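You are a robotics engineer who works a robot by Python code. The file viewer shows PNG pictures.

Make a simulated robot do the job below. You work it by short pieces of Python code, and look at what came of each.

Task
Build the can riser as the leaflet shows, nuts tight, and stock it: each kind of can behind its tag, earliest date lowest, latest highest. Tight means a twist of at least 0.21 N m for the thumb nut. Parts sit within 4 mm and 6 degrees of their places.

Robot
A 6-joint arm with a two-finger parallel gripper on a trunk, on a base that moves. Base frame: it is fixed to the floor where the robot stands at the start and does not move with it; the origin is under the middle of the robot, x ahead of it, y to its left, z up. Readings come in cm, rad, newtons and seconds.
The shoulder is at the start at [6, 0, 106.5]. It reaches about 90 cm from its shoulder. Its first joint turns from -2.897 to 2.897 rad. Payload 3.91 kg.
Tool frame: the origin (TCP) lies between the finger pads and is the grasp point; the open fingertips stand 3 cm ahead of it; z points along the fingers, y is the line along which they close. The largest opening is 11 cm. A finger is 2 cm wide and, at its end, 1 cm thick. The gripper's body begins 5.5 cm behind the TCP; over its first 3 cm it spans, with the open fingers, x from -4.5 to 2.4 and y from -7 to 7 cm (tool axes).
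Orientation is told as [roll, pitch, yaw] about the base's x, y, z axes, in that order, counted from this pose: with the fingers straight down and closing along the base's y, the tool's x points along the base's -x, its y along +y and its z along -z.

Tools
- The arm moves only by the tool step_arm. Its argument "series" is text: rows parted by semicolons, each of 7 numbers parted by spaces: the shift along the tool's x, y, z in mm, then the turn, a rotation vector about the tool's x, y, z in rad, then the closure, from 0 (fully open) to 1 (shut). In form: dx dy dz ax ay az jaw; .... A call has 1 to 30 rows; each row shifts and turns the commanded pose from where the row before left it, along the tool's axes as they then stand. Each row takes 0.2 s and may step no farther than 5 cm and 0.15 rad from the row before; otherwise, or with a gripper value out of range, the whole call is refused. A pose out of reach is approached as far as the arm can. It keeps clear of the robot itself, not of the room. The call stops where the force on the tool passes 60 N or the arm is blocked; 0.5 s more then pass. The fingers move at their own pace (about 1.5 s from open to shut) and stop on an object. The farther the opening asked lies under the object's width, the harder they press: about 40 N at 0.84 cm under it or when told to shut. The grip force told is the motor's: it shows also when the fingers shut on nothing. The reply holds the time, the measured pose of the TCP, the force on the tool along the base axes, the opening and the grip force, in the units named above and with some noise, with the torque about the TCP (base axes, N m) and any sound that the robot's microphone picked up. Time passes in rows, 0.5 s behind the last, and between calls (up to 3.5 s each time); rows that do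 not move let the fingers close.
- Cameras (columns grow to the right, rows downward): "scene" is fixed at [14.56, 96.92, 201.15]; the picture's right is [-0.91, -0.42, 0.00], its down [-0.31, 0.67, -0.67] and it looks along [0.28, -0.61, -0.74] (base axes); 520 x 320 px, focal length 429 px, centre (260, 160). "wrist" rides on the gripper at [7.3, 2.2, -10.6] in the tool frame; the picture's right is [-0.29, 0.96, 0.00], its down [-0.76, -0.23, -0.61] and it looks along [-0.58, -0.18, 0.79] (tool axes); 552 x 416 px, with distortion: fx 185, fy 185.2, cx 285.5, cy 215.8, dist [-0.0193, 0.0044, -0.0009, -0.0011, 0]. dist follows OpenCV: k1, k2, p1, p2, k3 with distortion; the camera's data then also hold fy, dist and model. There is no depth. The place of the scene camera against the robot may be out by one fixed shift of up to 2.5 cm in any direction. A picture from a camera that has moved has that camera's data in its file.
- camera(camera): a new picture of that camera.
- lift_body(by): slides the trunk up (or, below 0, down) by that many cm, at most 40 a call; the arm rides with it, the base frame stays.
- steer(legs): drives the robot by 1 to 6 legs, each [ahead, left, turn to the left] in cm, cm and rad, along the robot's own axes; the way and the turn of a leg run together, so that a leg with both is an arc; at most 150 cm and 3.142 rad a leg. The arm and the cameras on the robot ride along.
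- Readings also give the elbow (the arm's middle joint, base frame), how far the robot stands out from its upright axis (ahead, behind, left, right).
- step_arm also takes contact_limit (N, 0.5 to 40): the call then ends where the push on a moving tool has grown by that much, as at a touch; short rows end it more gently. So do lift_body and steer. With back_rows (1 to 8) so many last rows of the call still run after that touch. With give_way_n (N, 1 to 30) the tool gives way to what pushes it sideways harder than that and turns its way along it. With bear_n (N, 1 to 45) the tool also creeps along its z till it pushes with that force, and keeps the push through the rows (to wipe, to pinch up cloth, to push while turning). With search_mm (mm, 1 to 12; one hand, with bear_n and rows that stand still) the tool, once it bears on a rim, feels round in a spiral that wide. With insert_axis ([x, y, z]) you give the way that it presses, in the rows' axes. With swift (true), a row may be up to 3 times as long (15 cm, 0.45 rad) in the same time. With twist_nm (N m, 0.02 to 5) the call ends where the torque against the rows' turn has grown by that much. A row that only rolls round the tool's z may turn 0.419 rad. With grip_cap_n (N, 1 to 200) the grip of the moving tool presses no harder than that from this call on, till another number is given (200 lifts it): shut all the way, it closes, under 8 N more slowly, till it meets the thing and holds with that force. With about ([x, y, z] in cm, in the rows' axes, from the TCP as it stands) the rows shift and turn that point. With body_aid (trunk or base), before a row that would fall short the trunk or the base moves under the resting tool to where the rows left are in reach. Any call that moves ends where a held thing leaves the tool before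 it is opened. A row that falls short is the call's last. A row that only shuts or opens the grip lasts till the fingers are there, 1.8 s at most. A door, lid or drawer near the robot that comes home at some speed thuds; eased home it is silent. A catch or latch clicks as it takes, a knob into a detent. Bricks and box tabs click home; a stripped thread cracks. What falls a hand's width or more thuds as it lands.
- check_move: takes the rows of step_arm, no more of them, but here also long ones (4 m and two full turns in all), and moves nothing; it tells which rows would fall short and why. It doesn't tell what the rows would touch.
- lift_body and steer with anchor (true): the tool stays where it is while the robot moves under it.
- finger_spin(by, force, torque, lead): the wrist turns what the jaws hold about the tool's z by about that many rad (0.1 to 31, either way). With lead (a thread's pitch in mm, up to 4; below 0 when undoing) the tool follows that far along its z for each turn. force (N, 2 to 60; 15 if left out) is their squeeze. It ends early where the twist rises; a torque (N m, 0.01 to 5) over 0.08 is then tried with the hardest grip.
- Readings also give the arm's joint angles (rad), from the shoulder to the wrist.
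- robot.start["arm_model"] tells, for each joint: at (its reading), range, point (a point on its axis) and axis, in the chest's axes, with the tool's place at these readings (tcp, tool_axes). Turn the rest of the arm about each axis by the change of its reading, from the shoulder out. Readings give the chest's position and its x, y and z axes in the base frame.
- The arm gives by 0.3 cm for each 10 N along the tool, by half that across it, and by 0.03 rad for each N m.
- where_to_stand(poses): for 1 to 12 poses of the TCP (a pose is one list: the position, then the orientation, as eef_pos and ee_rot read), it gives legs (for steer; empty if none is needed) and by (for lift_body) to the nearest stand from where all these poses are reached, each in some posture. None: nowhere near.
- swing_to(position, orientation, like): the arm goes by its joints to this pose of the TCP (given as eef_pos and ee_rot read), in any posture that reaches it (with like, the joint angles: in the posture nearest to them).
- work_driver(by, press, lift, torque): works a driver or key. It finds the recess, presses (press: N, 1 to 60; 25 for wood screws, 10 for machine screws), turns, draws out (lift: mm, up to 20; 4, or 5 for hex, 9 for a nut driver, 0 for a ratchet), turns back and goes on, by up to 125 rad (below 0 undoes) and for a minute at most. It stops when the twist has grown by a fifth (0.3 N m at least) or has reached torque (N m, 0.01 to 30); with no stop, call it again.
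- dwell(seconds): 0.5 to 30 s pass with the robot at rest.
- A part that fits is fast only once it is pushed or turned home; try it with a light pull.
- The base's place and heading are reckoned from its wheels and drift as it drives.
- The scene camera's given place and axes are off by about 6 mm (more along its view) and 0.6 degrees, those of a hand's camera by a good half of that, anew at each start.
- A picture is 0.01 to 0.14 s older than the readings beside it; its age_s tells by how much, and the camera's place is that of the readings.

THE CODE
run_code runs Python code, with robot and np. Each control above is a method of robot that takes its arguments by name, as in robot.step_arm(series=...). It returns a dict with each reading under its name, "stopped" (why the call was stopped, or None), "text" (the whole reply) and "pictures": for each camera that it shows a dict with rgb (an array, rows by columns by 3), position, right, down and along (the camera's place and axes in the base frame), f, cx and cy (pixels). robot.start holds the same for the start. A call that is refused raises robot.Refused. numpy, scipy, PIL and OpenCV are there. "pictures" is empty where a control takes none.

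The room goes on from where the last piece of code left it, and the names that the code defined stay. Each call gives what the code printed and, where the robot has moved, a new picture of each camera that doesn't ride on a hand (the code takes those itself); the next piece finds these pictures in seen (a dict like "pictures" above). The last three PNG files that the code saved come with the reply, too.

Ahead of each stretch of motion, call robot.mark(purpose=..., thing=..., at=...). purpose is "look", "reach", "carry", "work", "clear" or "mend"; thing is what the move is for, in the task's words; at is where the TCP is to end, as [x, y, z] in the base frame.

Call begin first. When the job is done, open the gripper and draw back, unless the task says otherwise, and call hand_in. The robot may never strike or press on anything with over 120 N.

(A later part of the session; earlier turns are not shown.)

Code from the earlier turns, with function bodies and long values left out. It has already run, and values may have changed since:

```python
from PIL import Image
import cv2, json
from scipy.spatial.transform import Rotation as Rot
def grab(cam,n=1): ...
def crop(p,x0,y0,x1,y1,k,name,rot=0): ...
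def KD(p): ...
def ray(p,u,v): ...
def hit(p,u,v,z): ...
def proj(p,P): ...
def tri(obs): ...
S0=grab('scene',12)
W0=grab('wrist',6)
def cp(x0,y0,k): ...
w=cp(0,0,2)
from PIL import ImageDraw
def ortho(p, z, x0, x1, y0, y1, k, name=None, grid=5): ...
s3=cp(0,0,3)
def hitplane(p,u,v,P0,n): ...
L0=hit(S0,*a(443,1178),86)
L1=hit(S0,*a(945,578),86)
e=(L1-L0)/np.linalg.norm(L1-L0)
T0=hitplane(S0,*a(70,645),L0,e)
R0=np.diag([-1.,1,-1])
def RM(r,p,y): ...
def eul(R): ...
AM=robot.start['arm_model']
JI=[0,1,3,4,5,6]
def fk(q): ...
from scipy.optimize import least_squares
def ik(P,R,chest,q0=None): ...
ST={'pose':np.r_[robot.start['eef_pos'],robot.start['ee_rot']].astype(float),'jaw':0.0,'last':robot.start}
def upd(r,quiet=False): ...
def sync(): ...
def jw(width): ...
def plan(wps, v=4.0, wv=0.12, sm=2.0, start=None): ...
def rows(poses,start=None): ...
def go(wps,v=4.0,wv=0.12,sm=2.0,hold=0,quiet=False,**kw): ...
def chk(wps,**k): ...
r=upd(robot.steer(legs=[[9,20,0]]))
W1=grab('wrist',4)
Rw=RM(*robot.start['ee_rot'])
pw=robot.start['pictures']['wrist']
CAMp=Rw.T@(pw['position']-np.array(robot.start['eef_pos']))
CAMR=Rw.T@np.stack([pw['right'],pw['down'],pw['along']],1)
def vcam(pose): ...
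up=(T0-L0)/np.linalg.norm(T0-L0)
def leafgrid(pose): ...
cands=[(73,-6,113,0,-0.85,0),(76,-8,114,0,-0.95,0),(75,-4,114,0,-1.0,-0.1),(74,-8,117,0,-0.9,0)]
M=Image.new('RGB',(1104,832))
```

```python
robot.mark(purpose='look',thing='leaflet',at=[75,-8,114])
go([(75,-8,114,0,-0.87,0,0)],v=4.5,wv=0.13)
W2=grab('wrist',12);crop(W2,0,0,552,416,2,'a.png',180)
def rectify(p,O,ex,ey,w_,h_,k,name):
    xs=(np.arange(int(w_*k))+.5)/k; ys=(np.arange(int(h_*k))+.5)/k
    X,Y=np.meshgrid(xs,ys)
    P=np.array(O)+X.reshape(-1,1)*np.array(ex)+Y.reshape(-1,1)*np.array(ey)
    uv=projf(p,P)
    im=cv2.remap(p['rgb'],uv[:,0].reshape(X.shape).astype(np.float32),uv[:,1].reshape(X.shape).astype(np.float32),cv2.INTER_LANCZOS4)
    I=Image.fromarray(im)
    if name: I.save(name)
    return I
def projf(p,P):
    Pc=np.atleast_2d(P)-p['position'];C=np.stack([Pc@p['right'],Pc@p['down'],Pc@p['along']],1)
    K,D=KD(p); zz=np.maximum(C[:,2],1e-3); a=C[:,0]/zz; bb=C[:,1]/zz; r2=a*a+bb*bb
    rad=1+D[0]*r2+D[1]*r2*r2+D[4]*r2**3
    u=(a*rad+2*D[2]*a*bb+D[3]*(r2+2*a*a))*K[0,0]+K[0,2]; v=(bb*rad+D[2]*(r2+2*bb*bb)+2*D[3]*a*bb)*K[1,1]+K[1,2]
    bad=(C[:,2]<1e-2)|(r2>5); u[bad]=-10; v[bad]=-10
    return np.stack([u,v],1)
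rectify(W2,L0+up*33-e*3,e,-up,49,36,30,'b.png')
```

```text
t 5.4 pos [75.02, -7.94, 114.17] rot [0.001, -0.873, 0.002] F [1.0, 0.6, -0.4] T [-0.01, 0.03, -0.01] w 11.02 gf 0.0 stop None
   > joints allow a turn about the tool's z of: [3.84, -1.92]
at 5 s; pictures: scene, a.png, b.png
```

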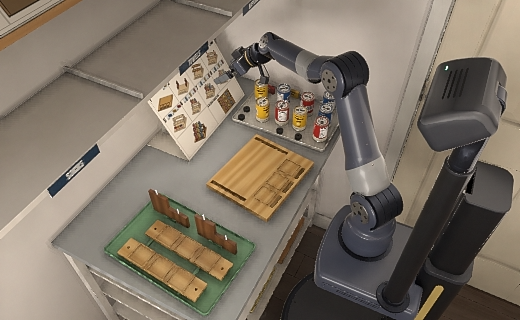

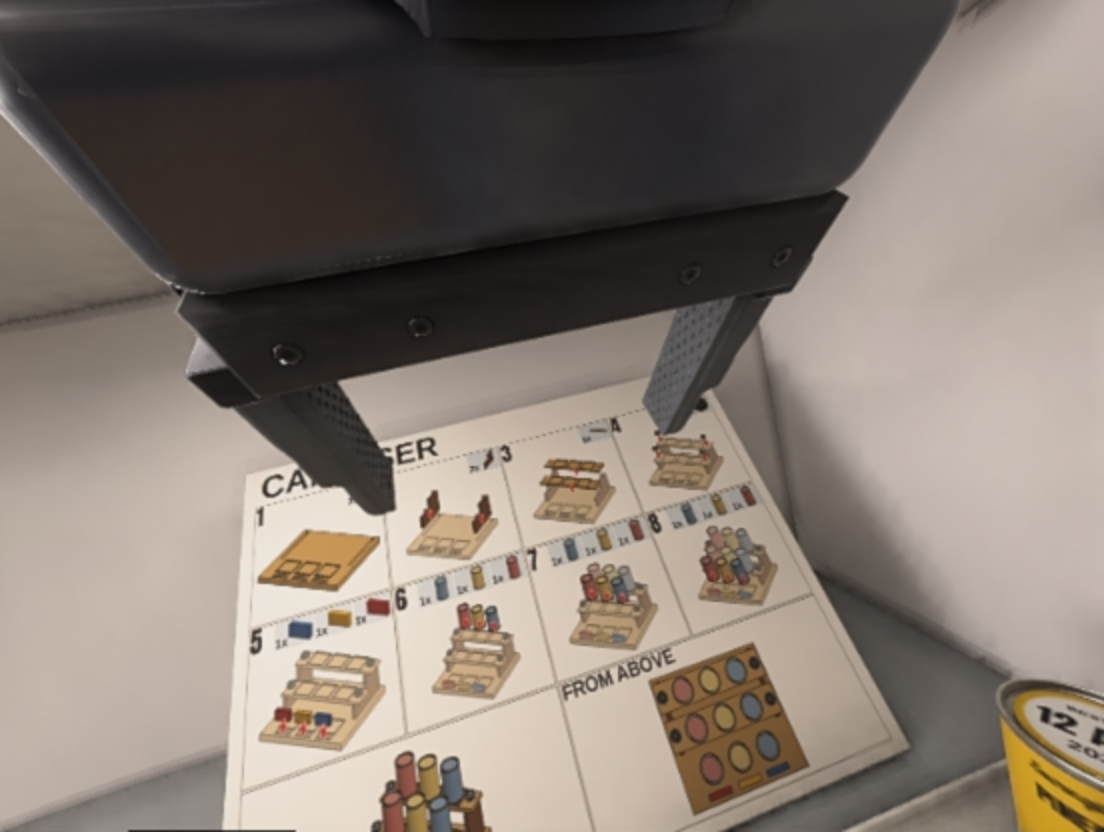

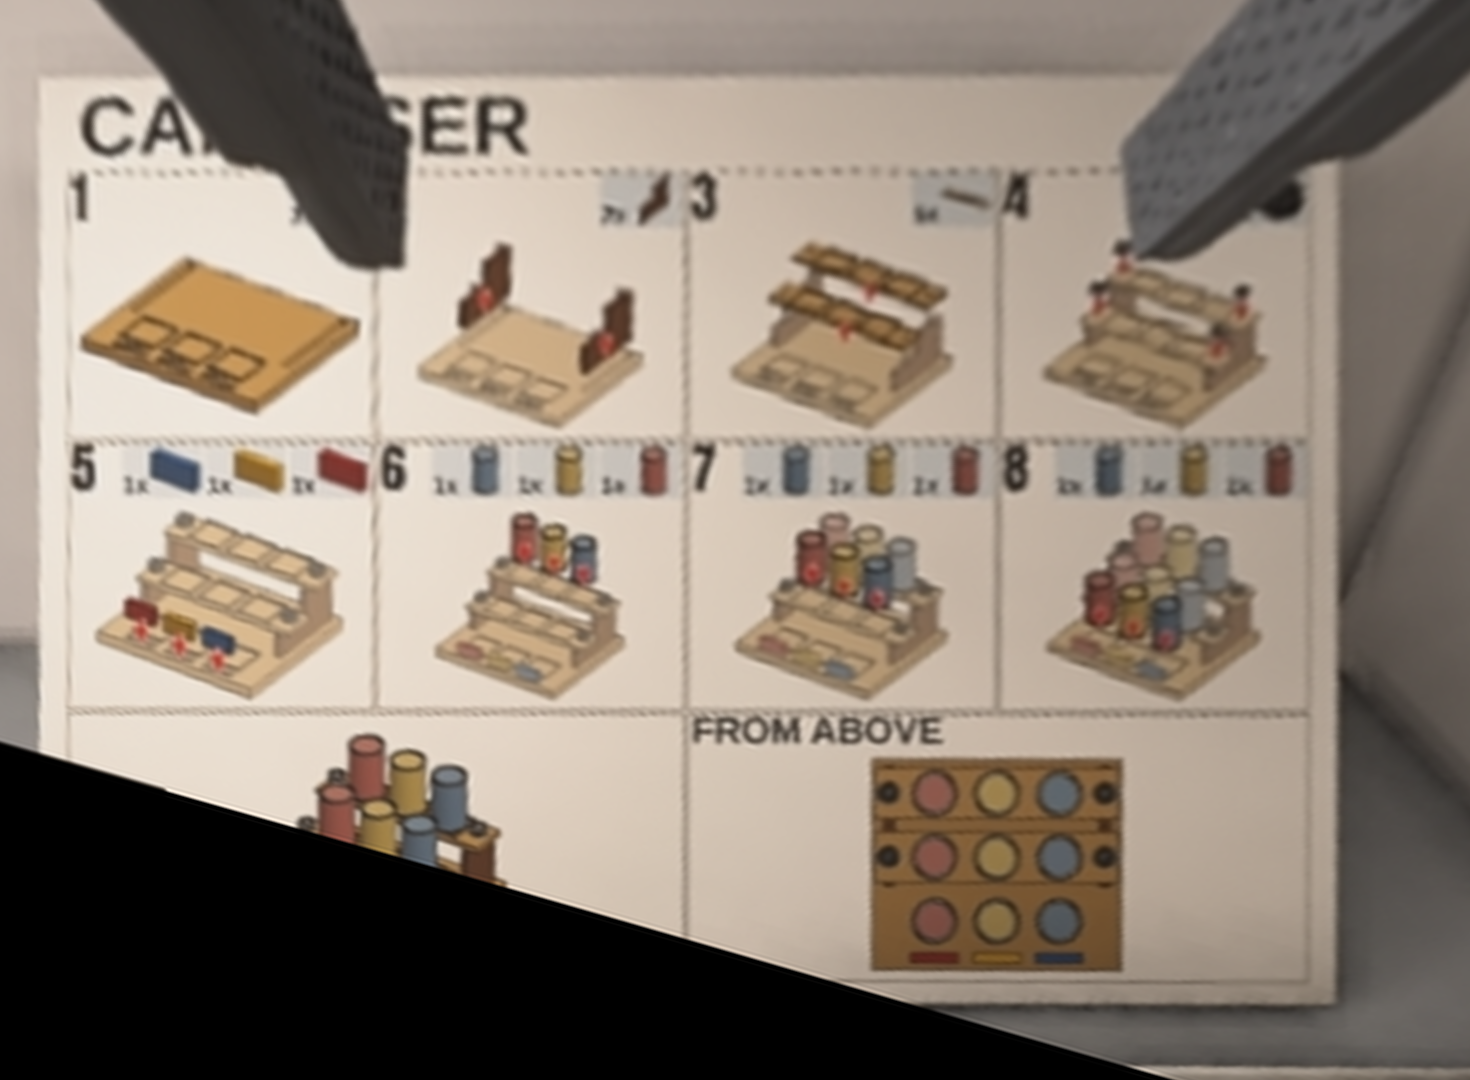

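```python
robot.mark(purpose='reach',thing='side panel',at=[61,10,106])
go([(61,10,106,0,0,-0.1,0)],v=4.5,wv=0.13)
W3=grab('wrist',8);crop(W3,100,0,552,280,3,'a.png',180)
ortho(W3,87.8,35,80,-15,35,25,'b.png')
```

```text
t 7.8 pos [60.78, 10.22, 106.29] rot [0.003, -0.002, -0.1] F [0.7, -0.7, -0.9] T [-0.03, -0.02, 0.02] w 11.02 gf 0.1 stop None
   > joints allow a turn about the tool's z of: [3.142, -2.793]
at 8 s; pictures: scene, a.png, b.png
```

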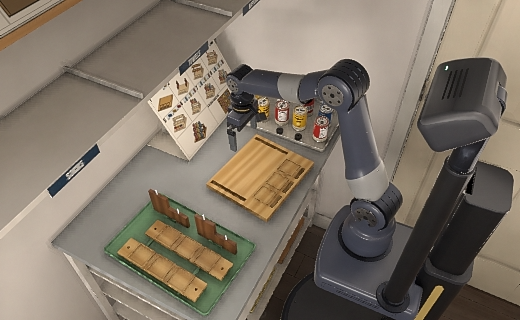

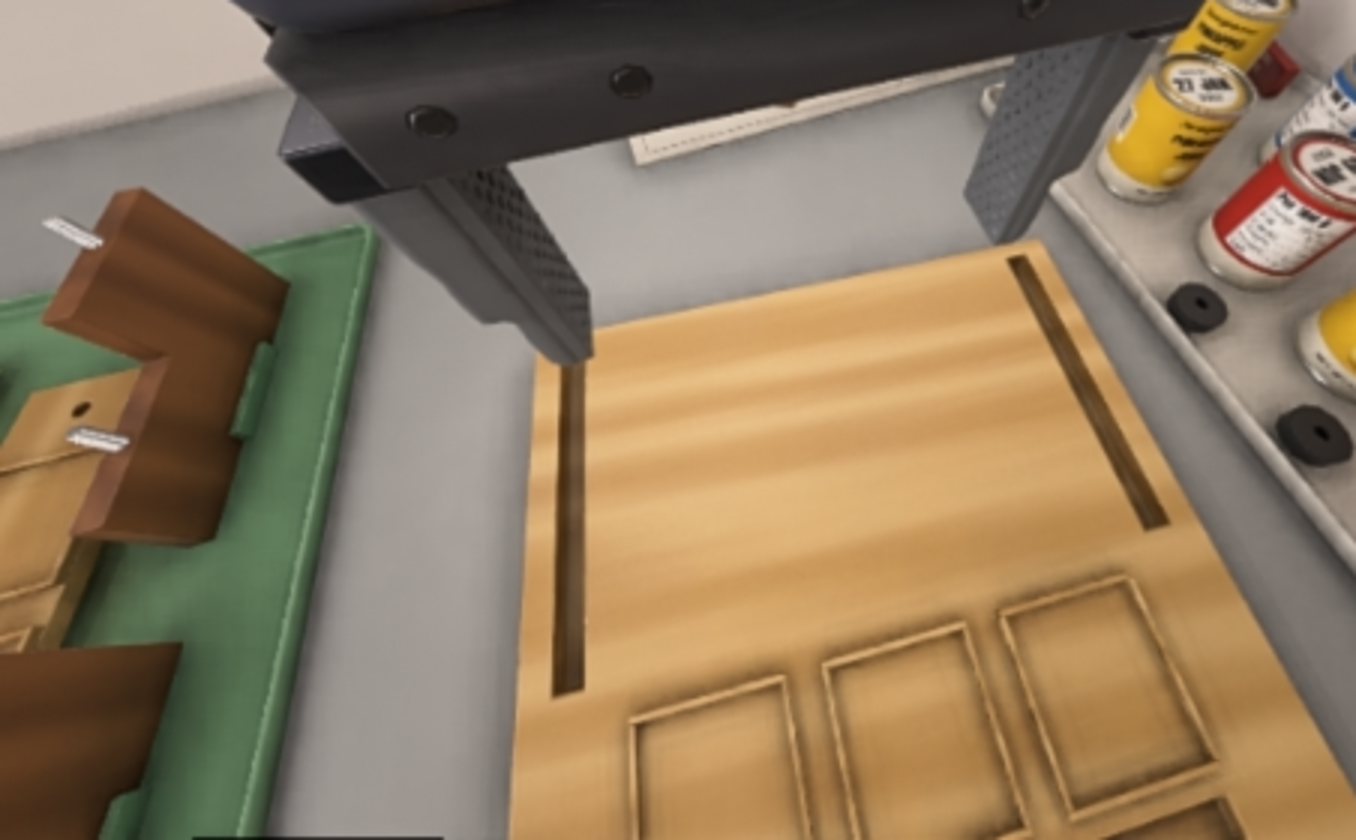

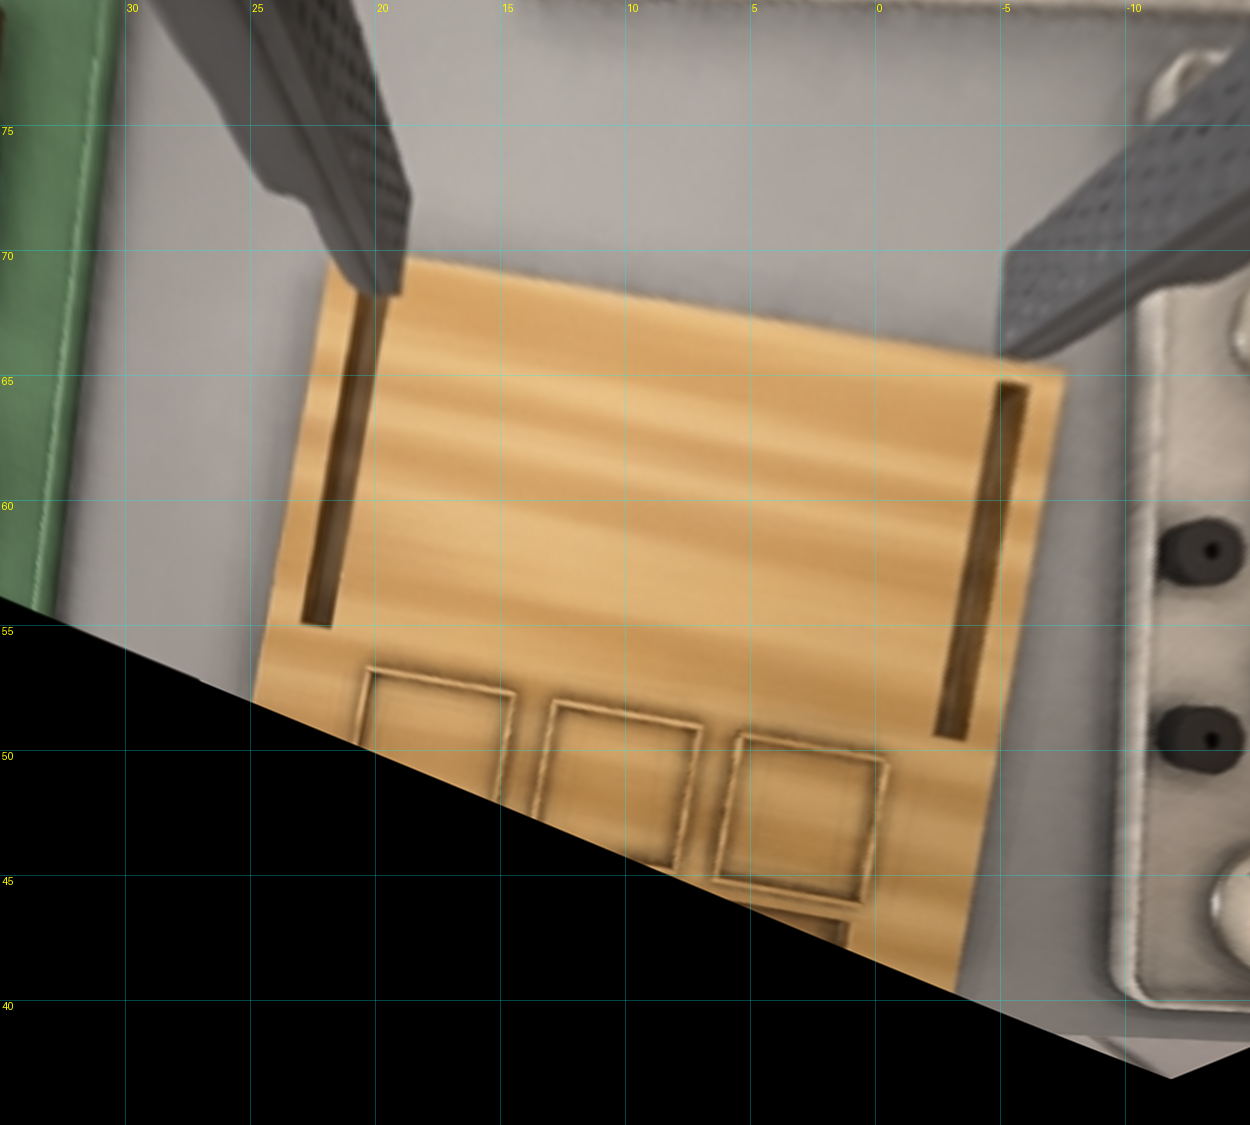

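```python
def grab(cam,n=1):
    ps=[robot.camera(camera=cam)['pictures'][cam] for i in range(n)]
    p=dict(ps[-1]); p['rgbf']=np.mean([q['rgb'].astype(float) for q in ps],0); p['rgb']=np.clip(p['rgbf']+.5,0,255).astype(np.uint8)
    for k in ('position','right','down','along'): p[k]=np.mean([q[k] for q in ps],0)
    p['sd']=np.std([q['position'] for q in ps],0)
    return p
CAMp=np.array([7.3,2.2,-10.6])
def campose(p):
    M=np.stack([p['right'],p['down'],p['along']],1);R=M@CAMR.T
    return p['position']-R@CAMp,eul(R)
W3=grab('wrist',12);print(W3['sd'],campose(W3),ST['meas'])
for i in range(3):
    q=grab('wrist',1);print(q['position'],q['right'],q['along'],q['age_s'])
def toolcam(p):
    q=dict(p);q['position']=CAMp.copy();q['right'],q['down'],q['along']=CAMR.T;return q
def zoom(p,x0,y0,x1,y1,k,name=None,pts=None,lines=None,tick=10,gain=1.0):
    a=np.clip(p['rgb'][y0:y1,x0:x1].astype(float)*gain,0,255).astype(np.uint8)
    I=Image.fromarray(a).resize(((x1-x0)*k,(y1-y0)*k),Image.BICUBIC);d=ImageDraw.Draw(I,'RGBA')
    f=lambda u,v:((u-x0+.5)*k,(v-y0+.5)*k)
    if tick:
        for u in range(-(-x0//tick)*tick,x1,tick): d.line([f(u,y0-.5),(f(u,0)[0],8)],fill=(255,255,0));d.text((f(u,0)[0]+2,8),str(u),fill=(255,255,0))
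        for v in range(-(-y0//tick)*tick,y1,tick): d.line([f(x0-.5,v),(8,f(0,v)[1])],fill=(255,255,0));d.text((9,f(0,v)[1]),str(v),fill=(255,255,0))
    if pts is not None:
        for u,v in pts:
            X,Y=f(u,v);d.ellipse([X-2.5,Y-2.5,X+2.5,Y+2.5],fill=(255,0,0))
    for ln in (lines or []): d.line([f(*x) for x in ln],fill=(0,255,255,200),width=1)
    if name:I.save(name)
    return I
def side(ims,name):
    M=Image.new('RGB',(sum(i.width for i in ims),max(i.height for i in ims)));x=0
    for i in ims: M.paste(i,(x,0));x+=i.width
    M.save(name)
tc=toolcam(W3)
FP=[(sx,sy*yy,3) for sx in(1,-1) for sy in(1,-1) for yy in (5.51,6.51)]
print(np.c_[FP,proj(tc,FP)].round(1))
side([zoom(W2,190,185,250,265,11,pts=proj(tc,FP),gain=1.3),zoom(W2,345,145,405,225,11,pts=proj(tc,FP),gain=1.3)],'a.png')
```

```text
[2.13162821e-14 3.55271368e-15 1.42108547e-14] (array([ 60.86794827,  10.17608448, 105.98253078]), array([ 0.00063592,  0.00091519, -0.10196298])) [ 6.0780e+01  1.0220e+01  1.0629e+02  3.0000e-03 -2.0000e-03 -1.0000e-01]
[ 53.84  13.1  116.59] [3.85e-01 9.23e-01 7.00e-04] [ 0.5622 -0.2339 -0.7932] 0.027
[ 53.84  13.1  116.59] [3.85e-01 9.23e-01 7.00e-04] [ 0.5622 -0.2339 -0.7932] 0.027
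[ 53.84  13.1  116.59] [3.85e-01 9.23e-01 7.00e-04] [ 0.5622 -0.2339 -0.7932] 0.027
[[  1.    5.5   3.  351.6 159. ]
 [  1.    6.5   3.  365.2 155.2]
 [  1.   -5.5   3.  220.5 195.4]
 [  1.   -6.5   3.  210.2 198.2]
 [ -1.    5.5   3.  353.6 182. ]
 [ -1.    6.5   3.  366.2 178.8]
 [ -1.   -5.5   3.  231.2 213.3]
 [ -1.   -6.5   3.  221.5 215.8]]
at 8 s; pictures: a.png
```

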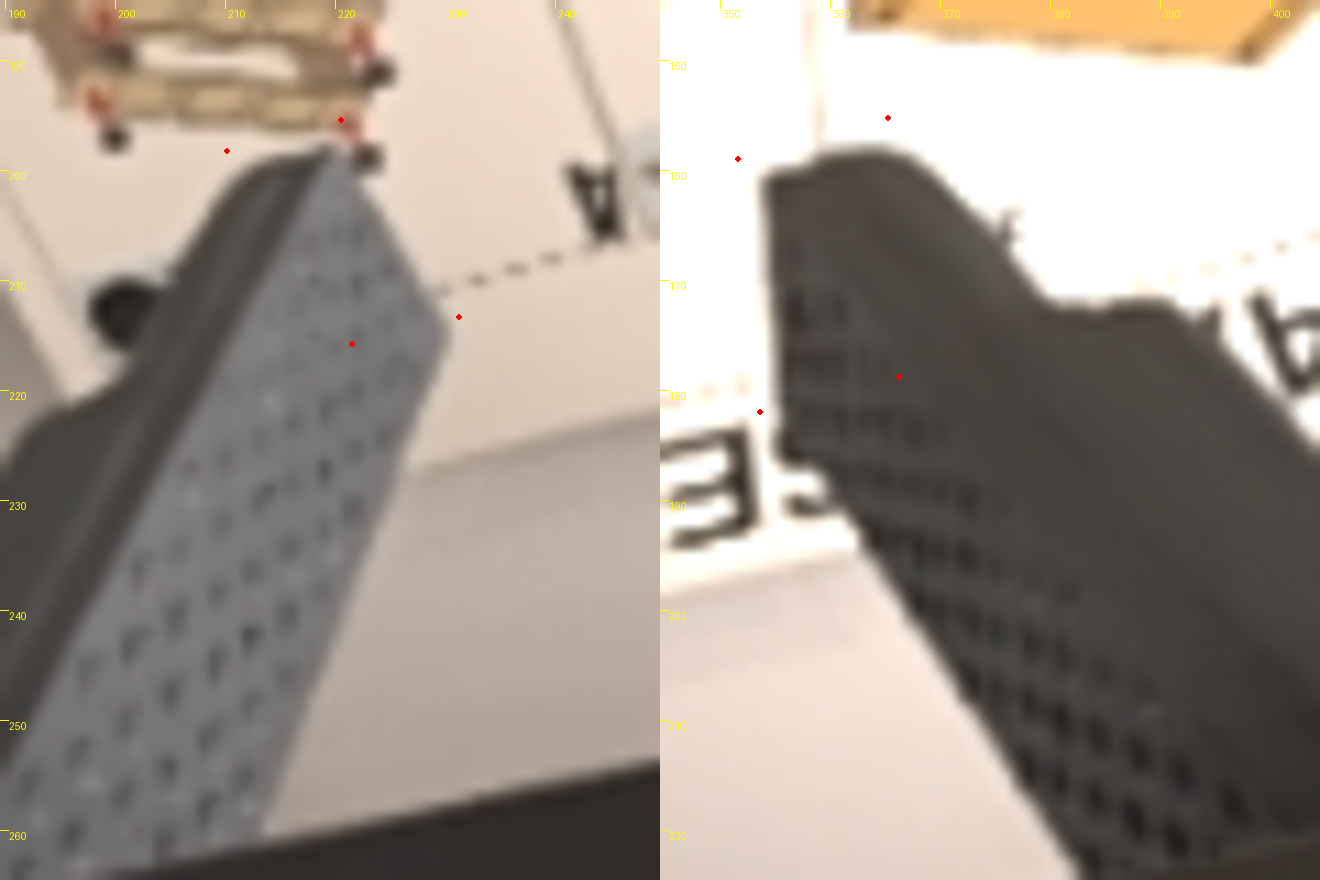

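```python
np.set_printoptions(suppress=True,precision=3,linewidth=160)
for p in (W0,W1,W2,W3): print(campose(p))
r=ST['last'];print(r['text'])
p_,R_,_=fk(np.array(r['joint angles']));print(p_+np.array(r['chest position']),eul(R_))
crop(W3,0,0,552,416,2,'a.png',180)
```

```text
(array([ 24.708, -23.111, 118.584]), array([ 0.   ,  0.001, -0.   ]))
(array([ 33.877,  -2.641, 118.6  ]), array([0.001, 0.001, 0.   ]))
(array([ 74.934,  -7.864, 114.009]), array([ 0.001, -0.87 ,  0.002]))
(array([ 60.868,  10.176, 105.983]), array([ 0.001,  0.001, -0.102]))
time: 7.8
eef_pos: [60.78, 10.22, 106.29]
ee_rot: [0.003, -0.002, -0.1]
ft_force: [0.7, -0.7, -0.9]
ft_torque: [-0.03, -0.02, 0.02]
grip_width: 11.02
grasp_force: 0.1
joint angles: [0.222, 0.52, 0.0, 1.351, 0.002, 1.267, -0.122]
elbow: [30.3, 16.92, 139.84]
joints allow a turn about the tool's z of: [3.142, -2.793]
trunk travel left (down, up): [-50.5, 8.5]
robot x, y, heading: [9.08, 20.39, -0.001]
stands out: [56.3, 29.6, 29.6, 29.6]
chest position: [9.25, 20.45, 106.44]
chest axes: [[1.0, 0.0002, -0.0007], [-0.0002, 1.0, -0.0002], [0.0007, 0.0002, 1.0]]
[ 60.886  10.176 106.229] [ 0.002 -0.004 -0.101]
at 8 s; pictures: a.png
```

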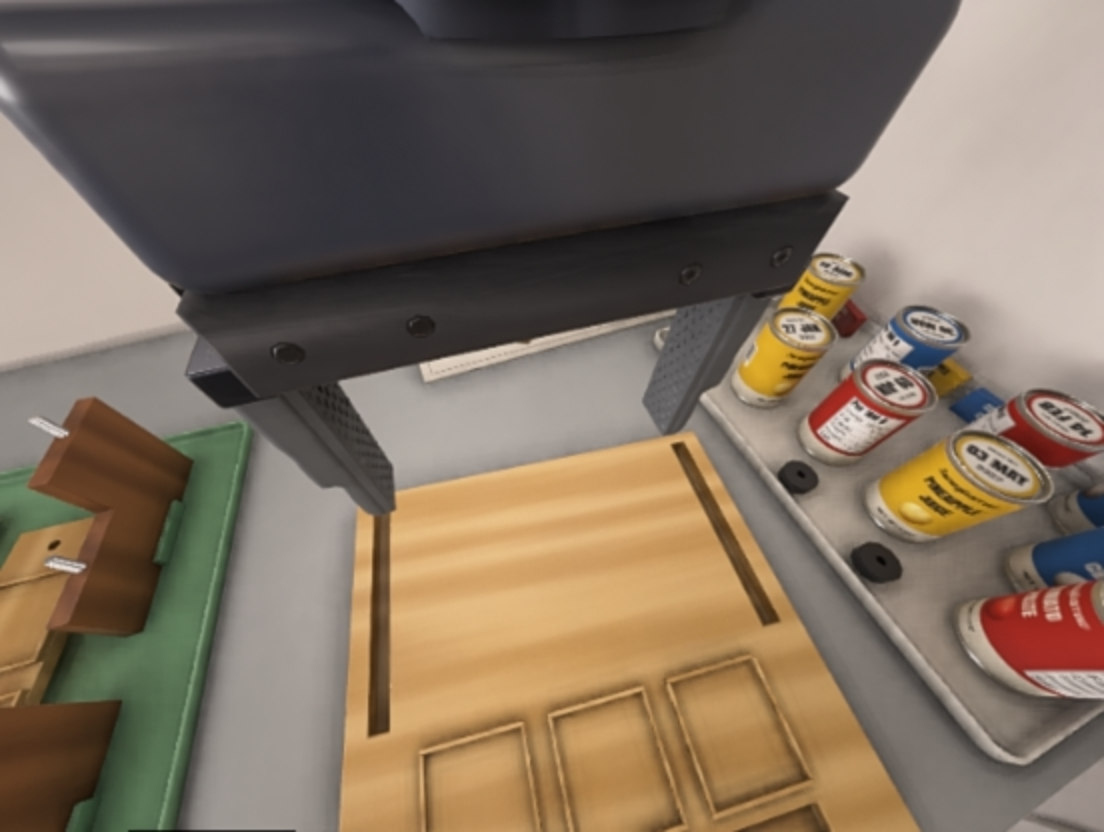

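```python
def now():
    p=grab('wrist',1);P,E=campose(p);E[2]+=2*np.pi*np.round((ST['pose'][5]-E[2])/(2*np.pi));return np.r_[P,E]
def sync(): ST['pose']=now()
sync();print(ST['pose'])
zoom(W1,440,115,552,270,8,'a.png',gain=1.2)
zoom(W3,440,0,552,230,6,'b.png',gain=1.2)
zoom(W1,280,125,440,245,8,'c.png')
```

```text
[ 60.868  10.176 105.983   0.001   0.001  -0.102]
at 8 s; pictures: a.png, b.png, c.png
```

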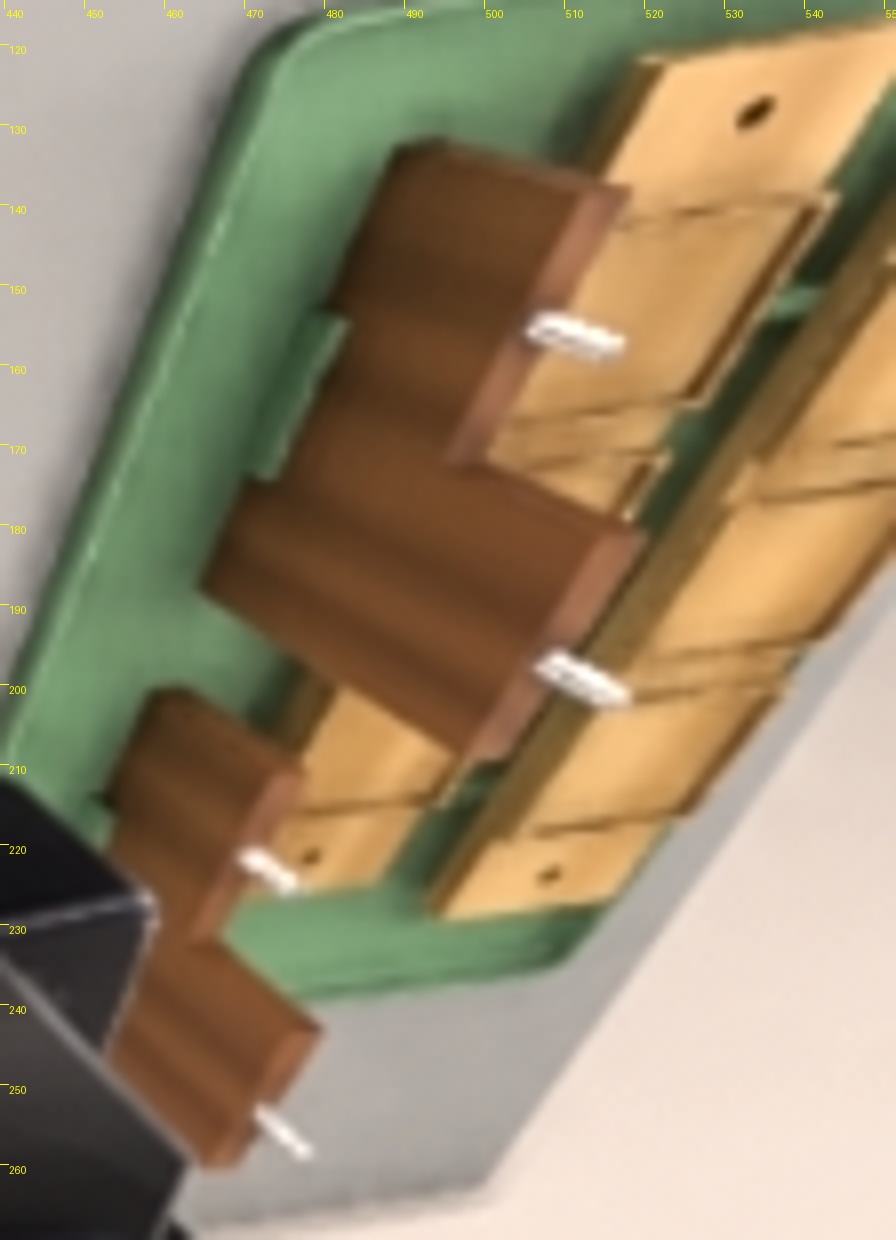

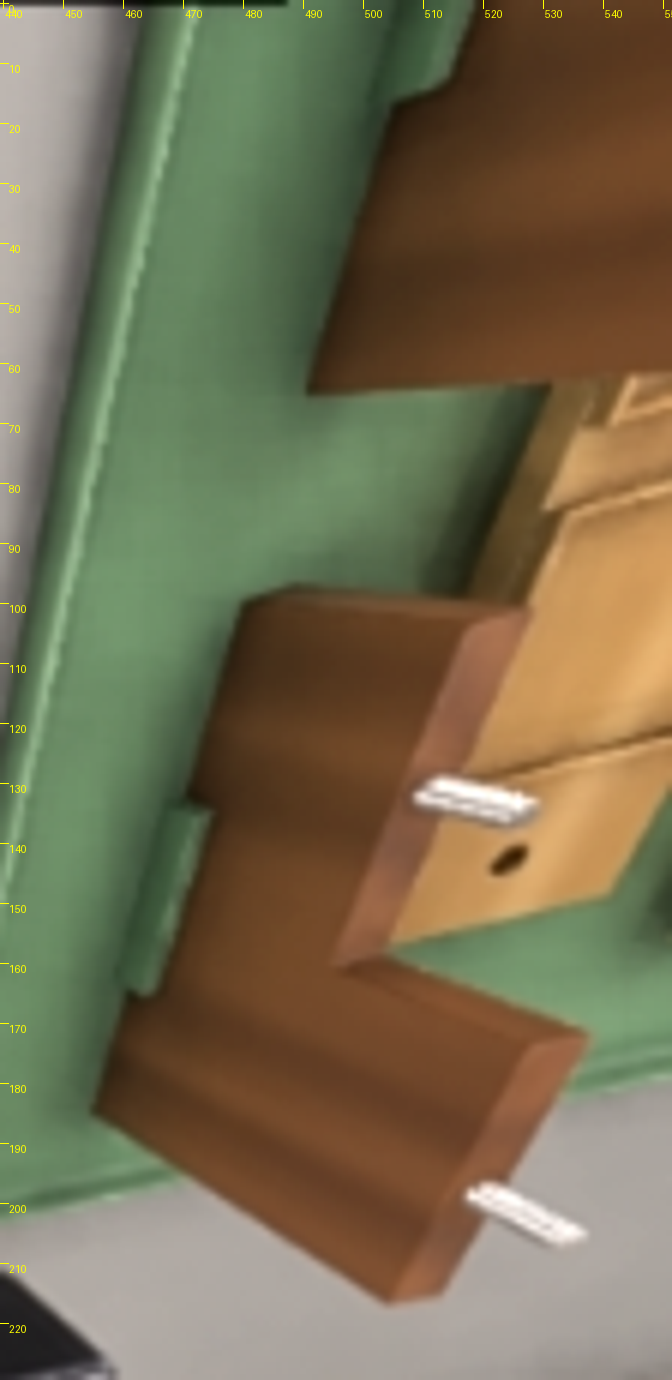

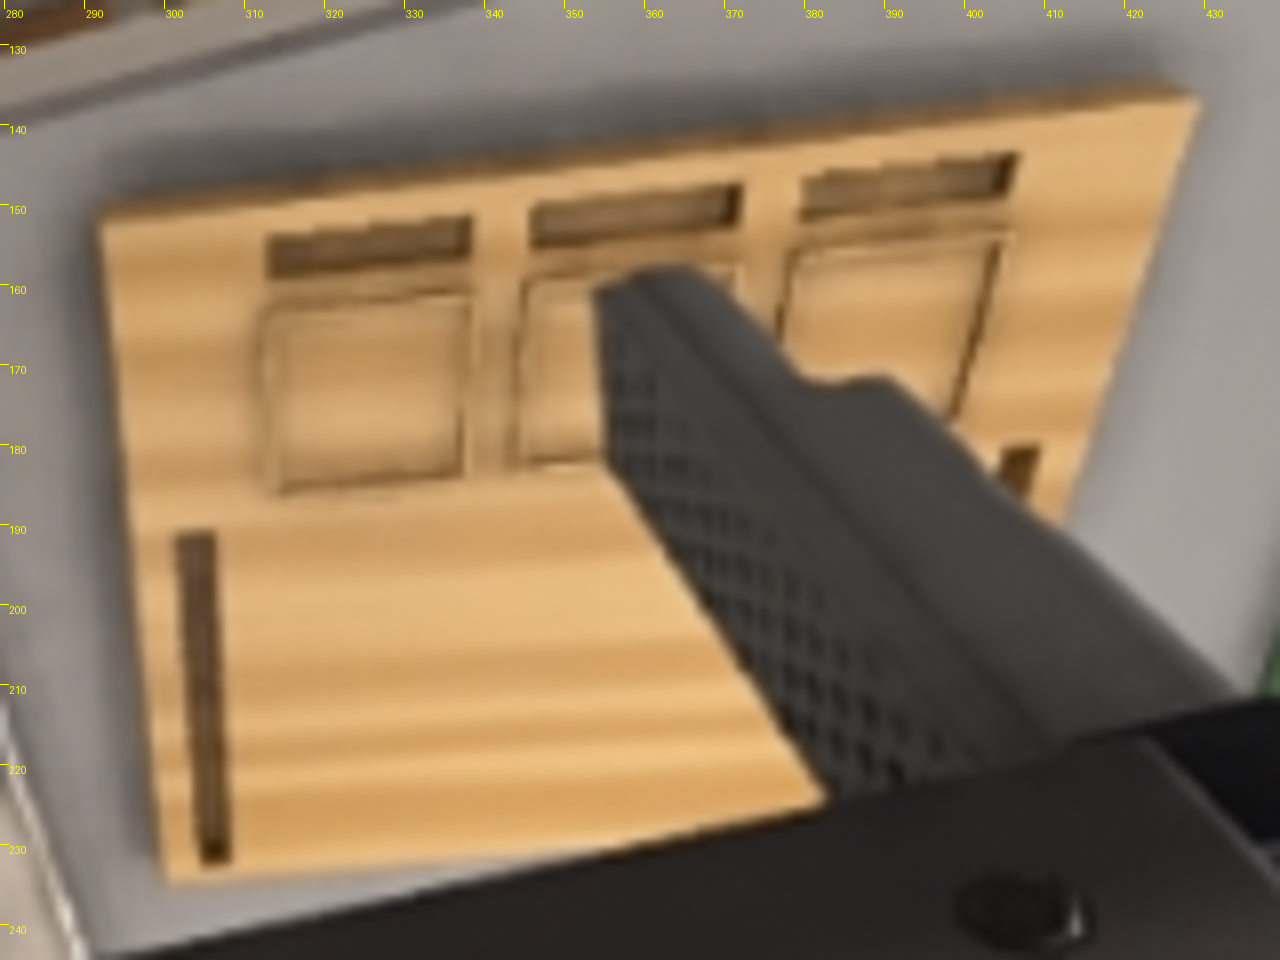

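```python
z1=cp(440,115,8);z3=cp(440,0,6)
for nm,p1,p3 in [('farHiTip',(308,1155),(578,1235)),('farHiBase',(260,1112),(480,1192)),('farLoTip',(295,887),(528,808)),('farLoBase',(248,857),(427,793)),('farBotFront',(150,692),(243,600)),('nearBotBack',(197,586),(306,394)),('farTopBack',(205,1167),(388,1303)),('hole',(311,857),(509,860))]:
    print(nm,*tri([(W1,*z1(*p1)),(W3,*z3(*p3))]))
for nm,p1,z in [('nearHiBase',(548,663),96.),('nearLoBase',(538,325),91.)]:
    print(nm,hit(W1,*z1(*p1),z))
```

```text
farHiTip [77.054 36.579 98.556] [array([-0.7, -0.4]), array([2. , 0.4])]
farHiBase [77.26  36.622 96.603] [array([-0.7, -0.3]), array([1.7, 0.2])]
farLoTip [70.143 37.984 93.47 ] [array([-0.4, -0.1]), array([ 1.2, -0.1])]
farLoBase [70.063 37.633 91.896] [array([-0.7, -0.1]), array([ 1.8, -0.2])]
farBotFront [66.65  37.295 86.812] [array([-0.6, -0. ]), array([ 1.3, -0.4])]
nearBotBack [63.053 38.342 86.112] [array([-0.6, -0. ]), array([ 1.6, -0.6])]
farTopBack [80.918 36.294 96.014] [array([-0.6, -0.3]), array([1.5, 0.2])]
hole [75.461 44.06  87.868] [array([-0.6, -0.2]), array([ 1.4, -0.1])]
nearHiBase [60.143 39.485 96.   ]
nearLoBase [52.821 40.754 91.   ]
at 8 s; pictures: none, as the robot has not moved
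```

```python
robot.mark(purpose='reach',thing='side panel',at=[58,39,104])
go([(59,30,106,0,0,-0.1,jw(8)),(58,39,104.5,0,0,-0.1,jw(6))],v=4.5)
W4=grab('wrist',8);print(campose(W4));crop(W4,0,0,552,280,2,'a.png',180)
zoom(W4,200,0,400,250,5,'b.png',gain=1.2)
```

```text
t 10.7 pos [58.15, 38.79, 104.6] rot [-0.001, -0.001, -0.098] F [-0.2, -1.2, 0.1] T [0.0, -0.03, 0.02] w 5.97 gf 0.2 stop None
   > joints allow a turn about the tool's z of: [2.443, -3.491]
(array([ 58.018,  38.905, 104.619]), array([-0.001,  0.   , -0.1  ]))
at 11 s; pictures: scene, a.png, b.png
```

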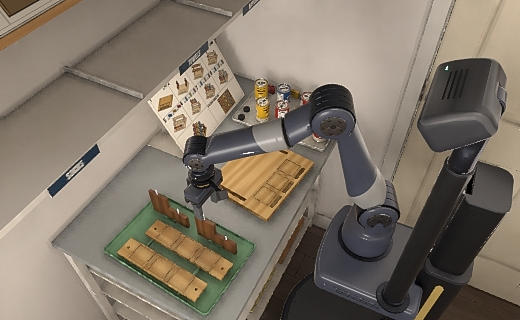

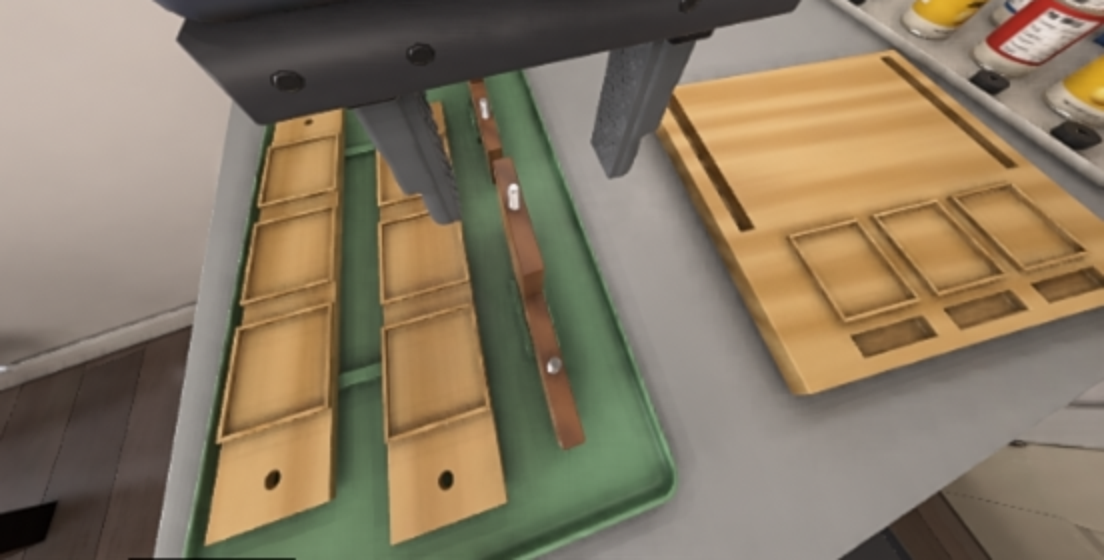

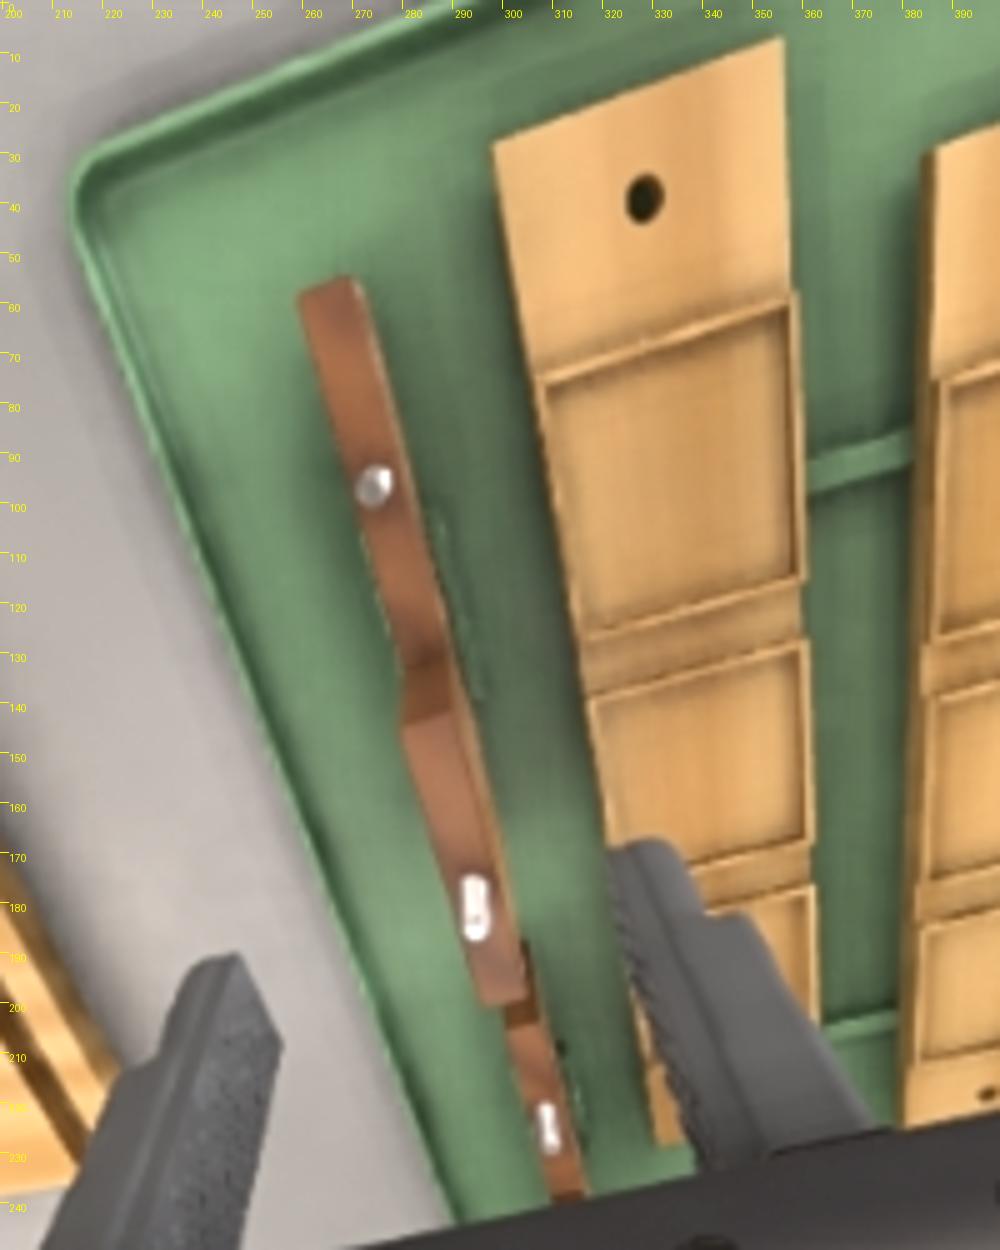

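```python
from scipy.ndimage import map_coordinates, gaussian_filter
import itertools
CAL=np.zeros(6)
def fix(p,cal=None,dp=None):
    cal=CAL if cal is None else cal
    P,E=p.setdefault('tcp',campose(p)) if 'tcp' not in p else p['tcp']
    R=RM(*E)
    if dp is not None: P=P+dp[:3];R=Rot.from_rotvec(dp[3:6]).as_matrix()@R
    q=dict(p);q['position']=P+R@(CAMp+cal[:3]);M=R@Rot.from_rotvec(cal[3:]).as_matrix()@CAMR
    q['right'],q['down'],q['along']=M.T;return q
def toolcam(p,cal=None):
    cal=CAL if cal is None else cal
    q=dict(p);q['position']=CAMp+cal[:3];q['right'],q['down'],q['along']=(Rot.from_rotvec(cal[3:]).as_matrix()@CAMR).T;return q
def gmask(p,wd):
    m=np.zeros((416,552),np.uint8);tc=toolcam(p)
    for s in(1,-1):
        for (z0,z1,t,hx) in((-1,3.05,1.15,1.1),(-6,1.0,1.9,1.3)):
            pts=[(x,s*(wd/2+y),z) for x in(-hx,hx) for y in(-0.1,t) for z in(z0,z1)]
            cv2.fillConvexPoly(m,cv2.convexHull(projf(tc,np.array(pts)).astype(np.int32)),1)
    cv2.fillPoly(m,[np.array([(126,318),(155,266),(440,210),(460,226),(464,268),(552,370),(552,416),(70,416)],np.int32)],1)
    m[:4,400:490]=1
    return cv2.dilate(m,np.ones((5,5),np.uint8))
for p,wd in((W0,11),(W1,11),(W2,11),(W3,11),(W4,6)): p['mask']=gmask(p,wd);p['tcp']=campose(p)
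def find_edges(p,q,A,B,rng=2.5,step=2.5,thr=6,t0=0.1,t1=0.9,feat=None):
    uv=projf(q,np.array([A,B]));L=np.linalg.norm(uv[1]-uv[0]);n=int(np.clip(L/step,3,40))
    ts=np.linspace(t0,t1,n);P=A+ts[:,None]*(B-A)
    c0=projf(q,P);c1=projf(q,P+0.01*(B-A));tg=c1-c0;tg/=np.linalg.norm(tg,axis=1,keepdims=True)+1e-9;nm=np.c_[-tg[:,1],tg[:,0]]
    ss=np.arange(-rng-.5,rng+.51,0.25);out=[];H,Wd=p['rgb'].shape[:2]
    for t,c_,n_,g_ in zip(ts,c0,nm,tg):
        if not(4<c_[0]<Wd-5 and 4<c_[1]<H-5):continue
        if 'mask' in p and p['mask'][int(c_[1]),int(c_[0])]:continue
        pr=0
        for o in(-1,0,1):
            xy=c_+ss[:,None]*n_+o*g_
            pr=pr+np.stack([map_coordinates(p['rgbf'][:,:,k],[xy[:,1],xy[:,0]],order=1) for k in range(3)],1)/3
        d=pr[4:]-pr[:-4]
        g=np.linalg.norm(d,axis=1) if feat is None else np.abs(d@np.array(feat,float))
        s2=ss[2:-2];i=np.argmax(g)
        if g[i]<thr or i in(0,len(g)-1):continue
        lo=i;hi=i
        while lo>0 and g[lo-1]>0.6*g[i] and i-lo<5:lo-=1
        while hi<len(g)-1 and g[hi+1]>0.6*g[i] and hi-i<5:hi+=1
        wg=g[lo:hi+1]-0.6*g[i];s=(s2[lo:hi+1]*wg).sum()/wg.sum()
        out.append((t,*(c_+s*n_),*n_))
    return np.array(out).reshape(-1,5)
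def frame(x,y,z,yaw):
    c_,s_=np.cos(yaw),np.sin(yaw)
    return lambda a,b_,h=0:np.array([x+a*c_-b_*s_,y+a*s_+b_*c_,z+h])
def rect(F,a0,a1,b0,b1,h=0): return [(F(a0,b0,h),F(a1,b0,h)),(F(a1,b0,h),F(a1,b1,h)),(F(a1,b1,h),F(a0,b1,h)),(F(a0,b1,h),F(a0,b0,h))]
# board frame: origin midway between the two slots' centres, on the top face
def board_edges(v):
    F=frame(v['bx'],v['by'],v['bz'],v['byaw']);E={}
    for s,nm in((1,'L'),(-1,'R')):
        for i,ed in enumerate(rect(F,-v['sl'],v['sl'],s*v['sy']-v['sw'],s*v['sy']+v['sw'])):E['slot%s%d'%(nm,i)]=ed
    for i,ed in enumerate(rect(F,v['bf'],v['bb'],-v['bw'],v['bw'])):E['out%d'%i]=ed
    for j in(-1,0,1):
        for i,ed in enumerate(rect(F,v['tx']-v['tw'],v['tx']+v['tw'],j*v['ty']-v['tl'],j*v['ty']+v['tl'])):E['tag%d_%d'%(j,i)]=ed
    return E
V=dict(bx=59.85,by=8.4,bz=87.8,byaw=-0.177,sl=7.2,sy=12.85,sw=0.63,bf=-17.2,bb=7.9,bw=14.9,tx=-15.3,tw=0.65,ty=7.5,tl=2.75)
def overlay(p,E,box,k,name=None,q=None,gain=1.0):
    q=q or fix(p)
    return zoom(p,*box,k,name,lines=[projf(q,A+np.linspace(0,1,8)[:,None]*(B-A)) for A,B in E.values()],gain=gain)
E=board_edges(V)
overlay(W1,E,(280,125,440,245),6,'a.png');overlay(W3,E,(90,0,400,220),4,'b.png');overlay(W4,E,(0,70,230,270),5,'c.png')
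```

```text
at 11 s; pictures: a.png, b.png, c.png
```

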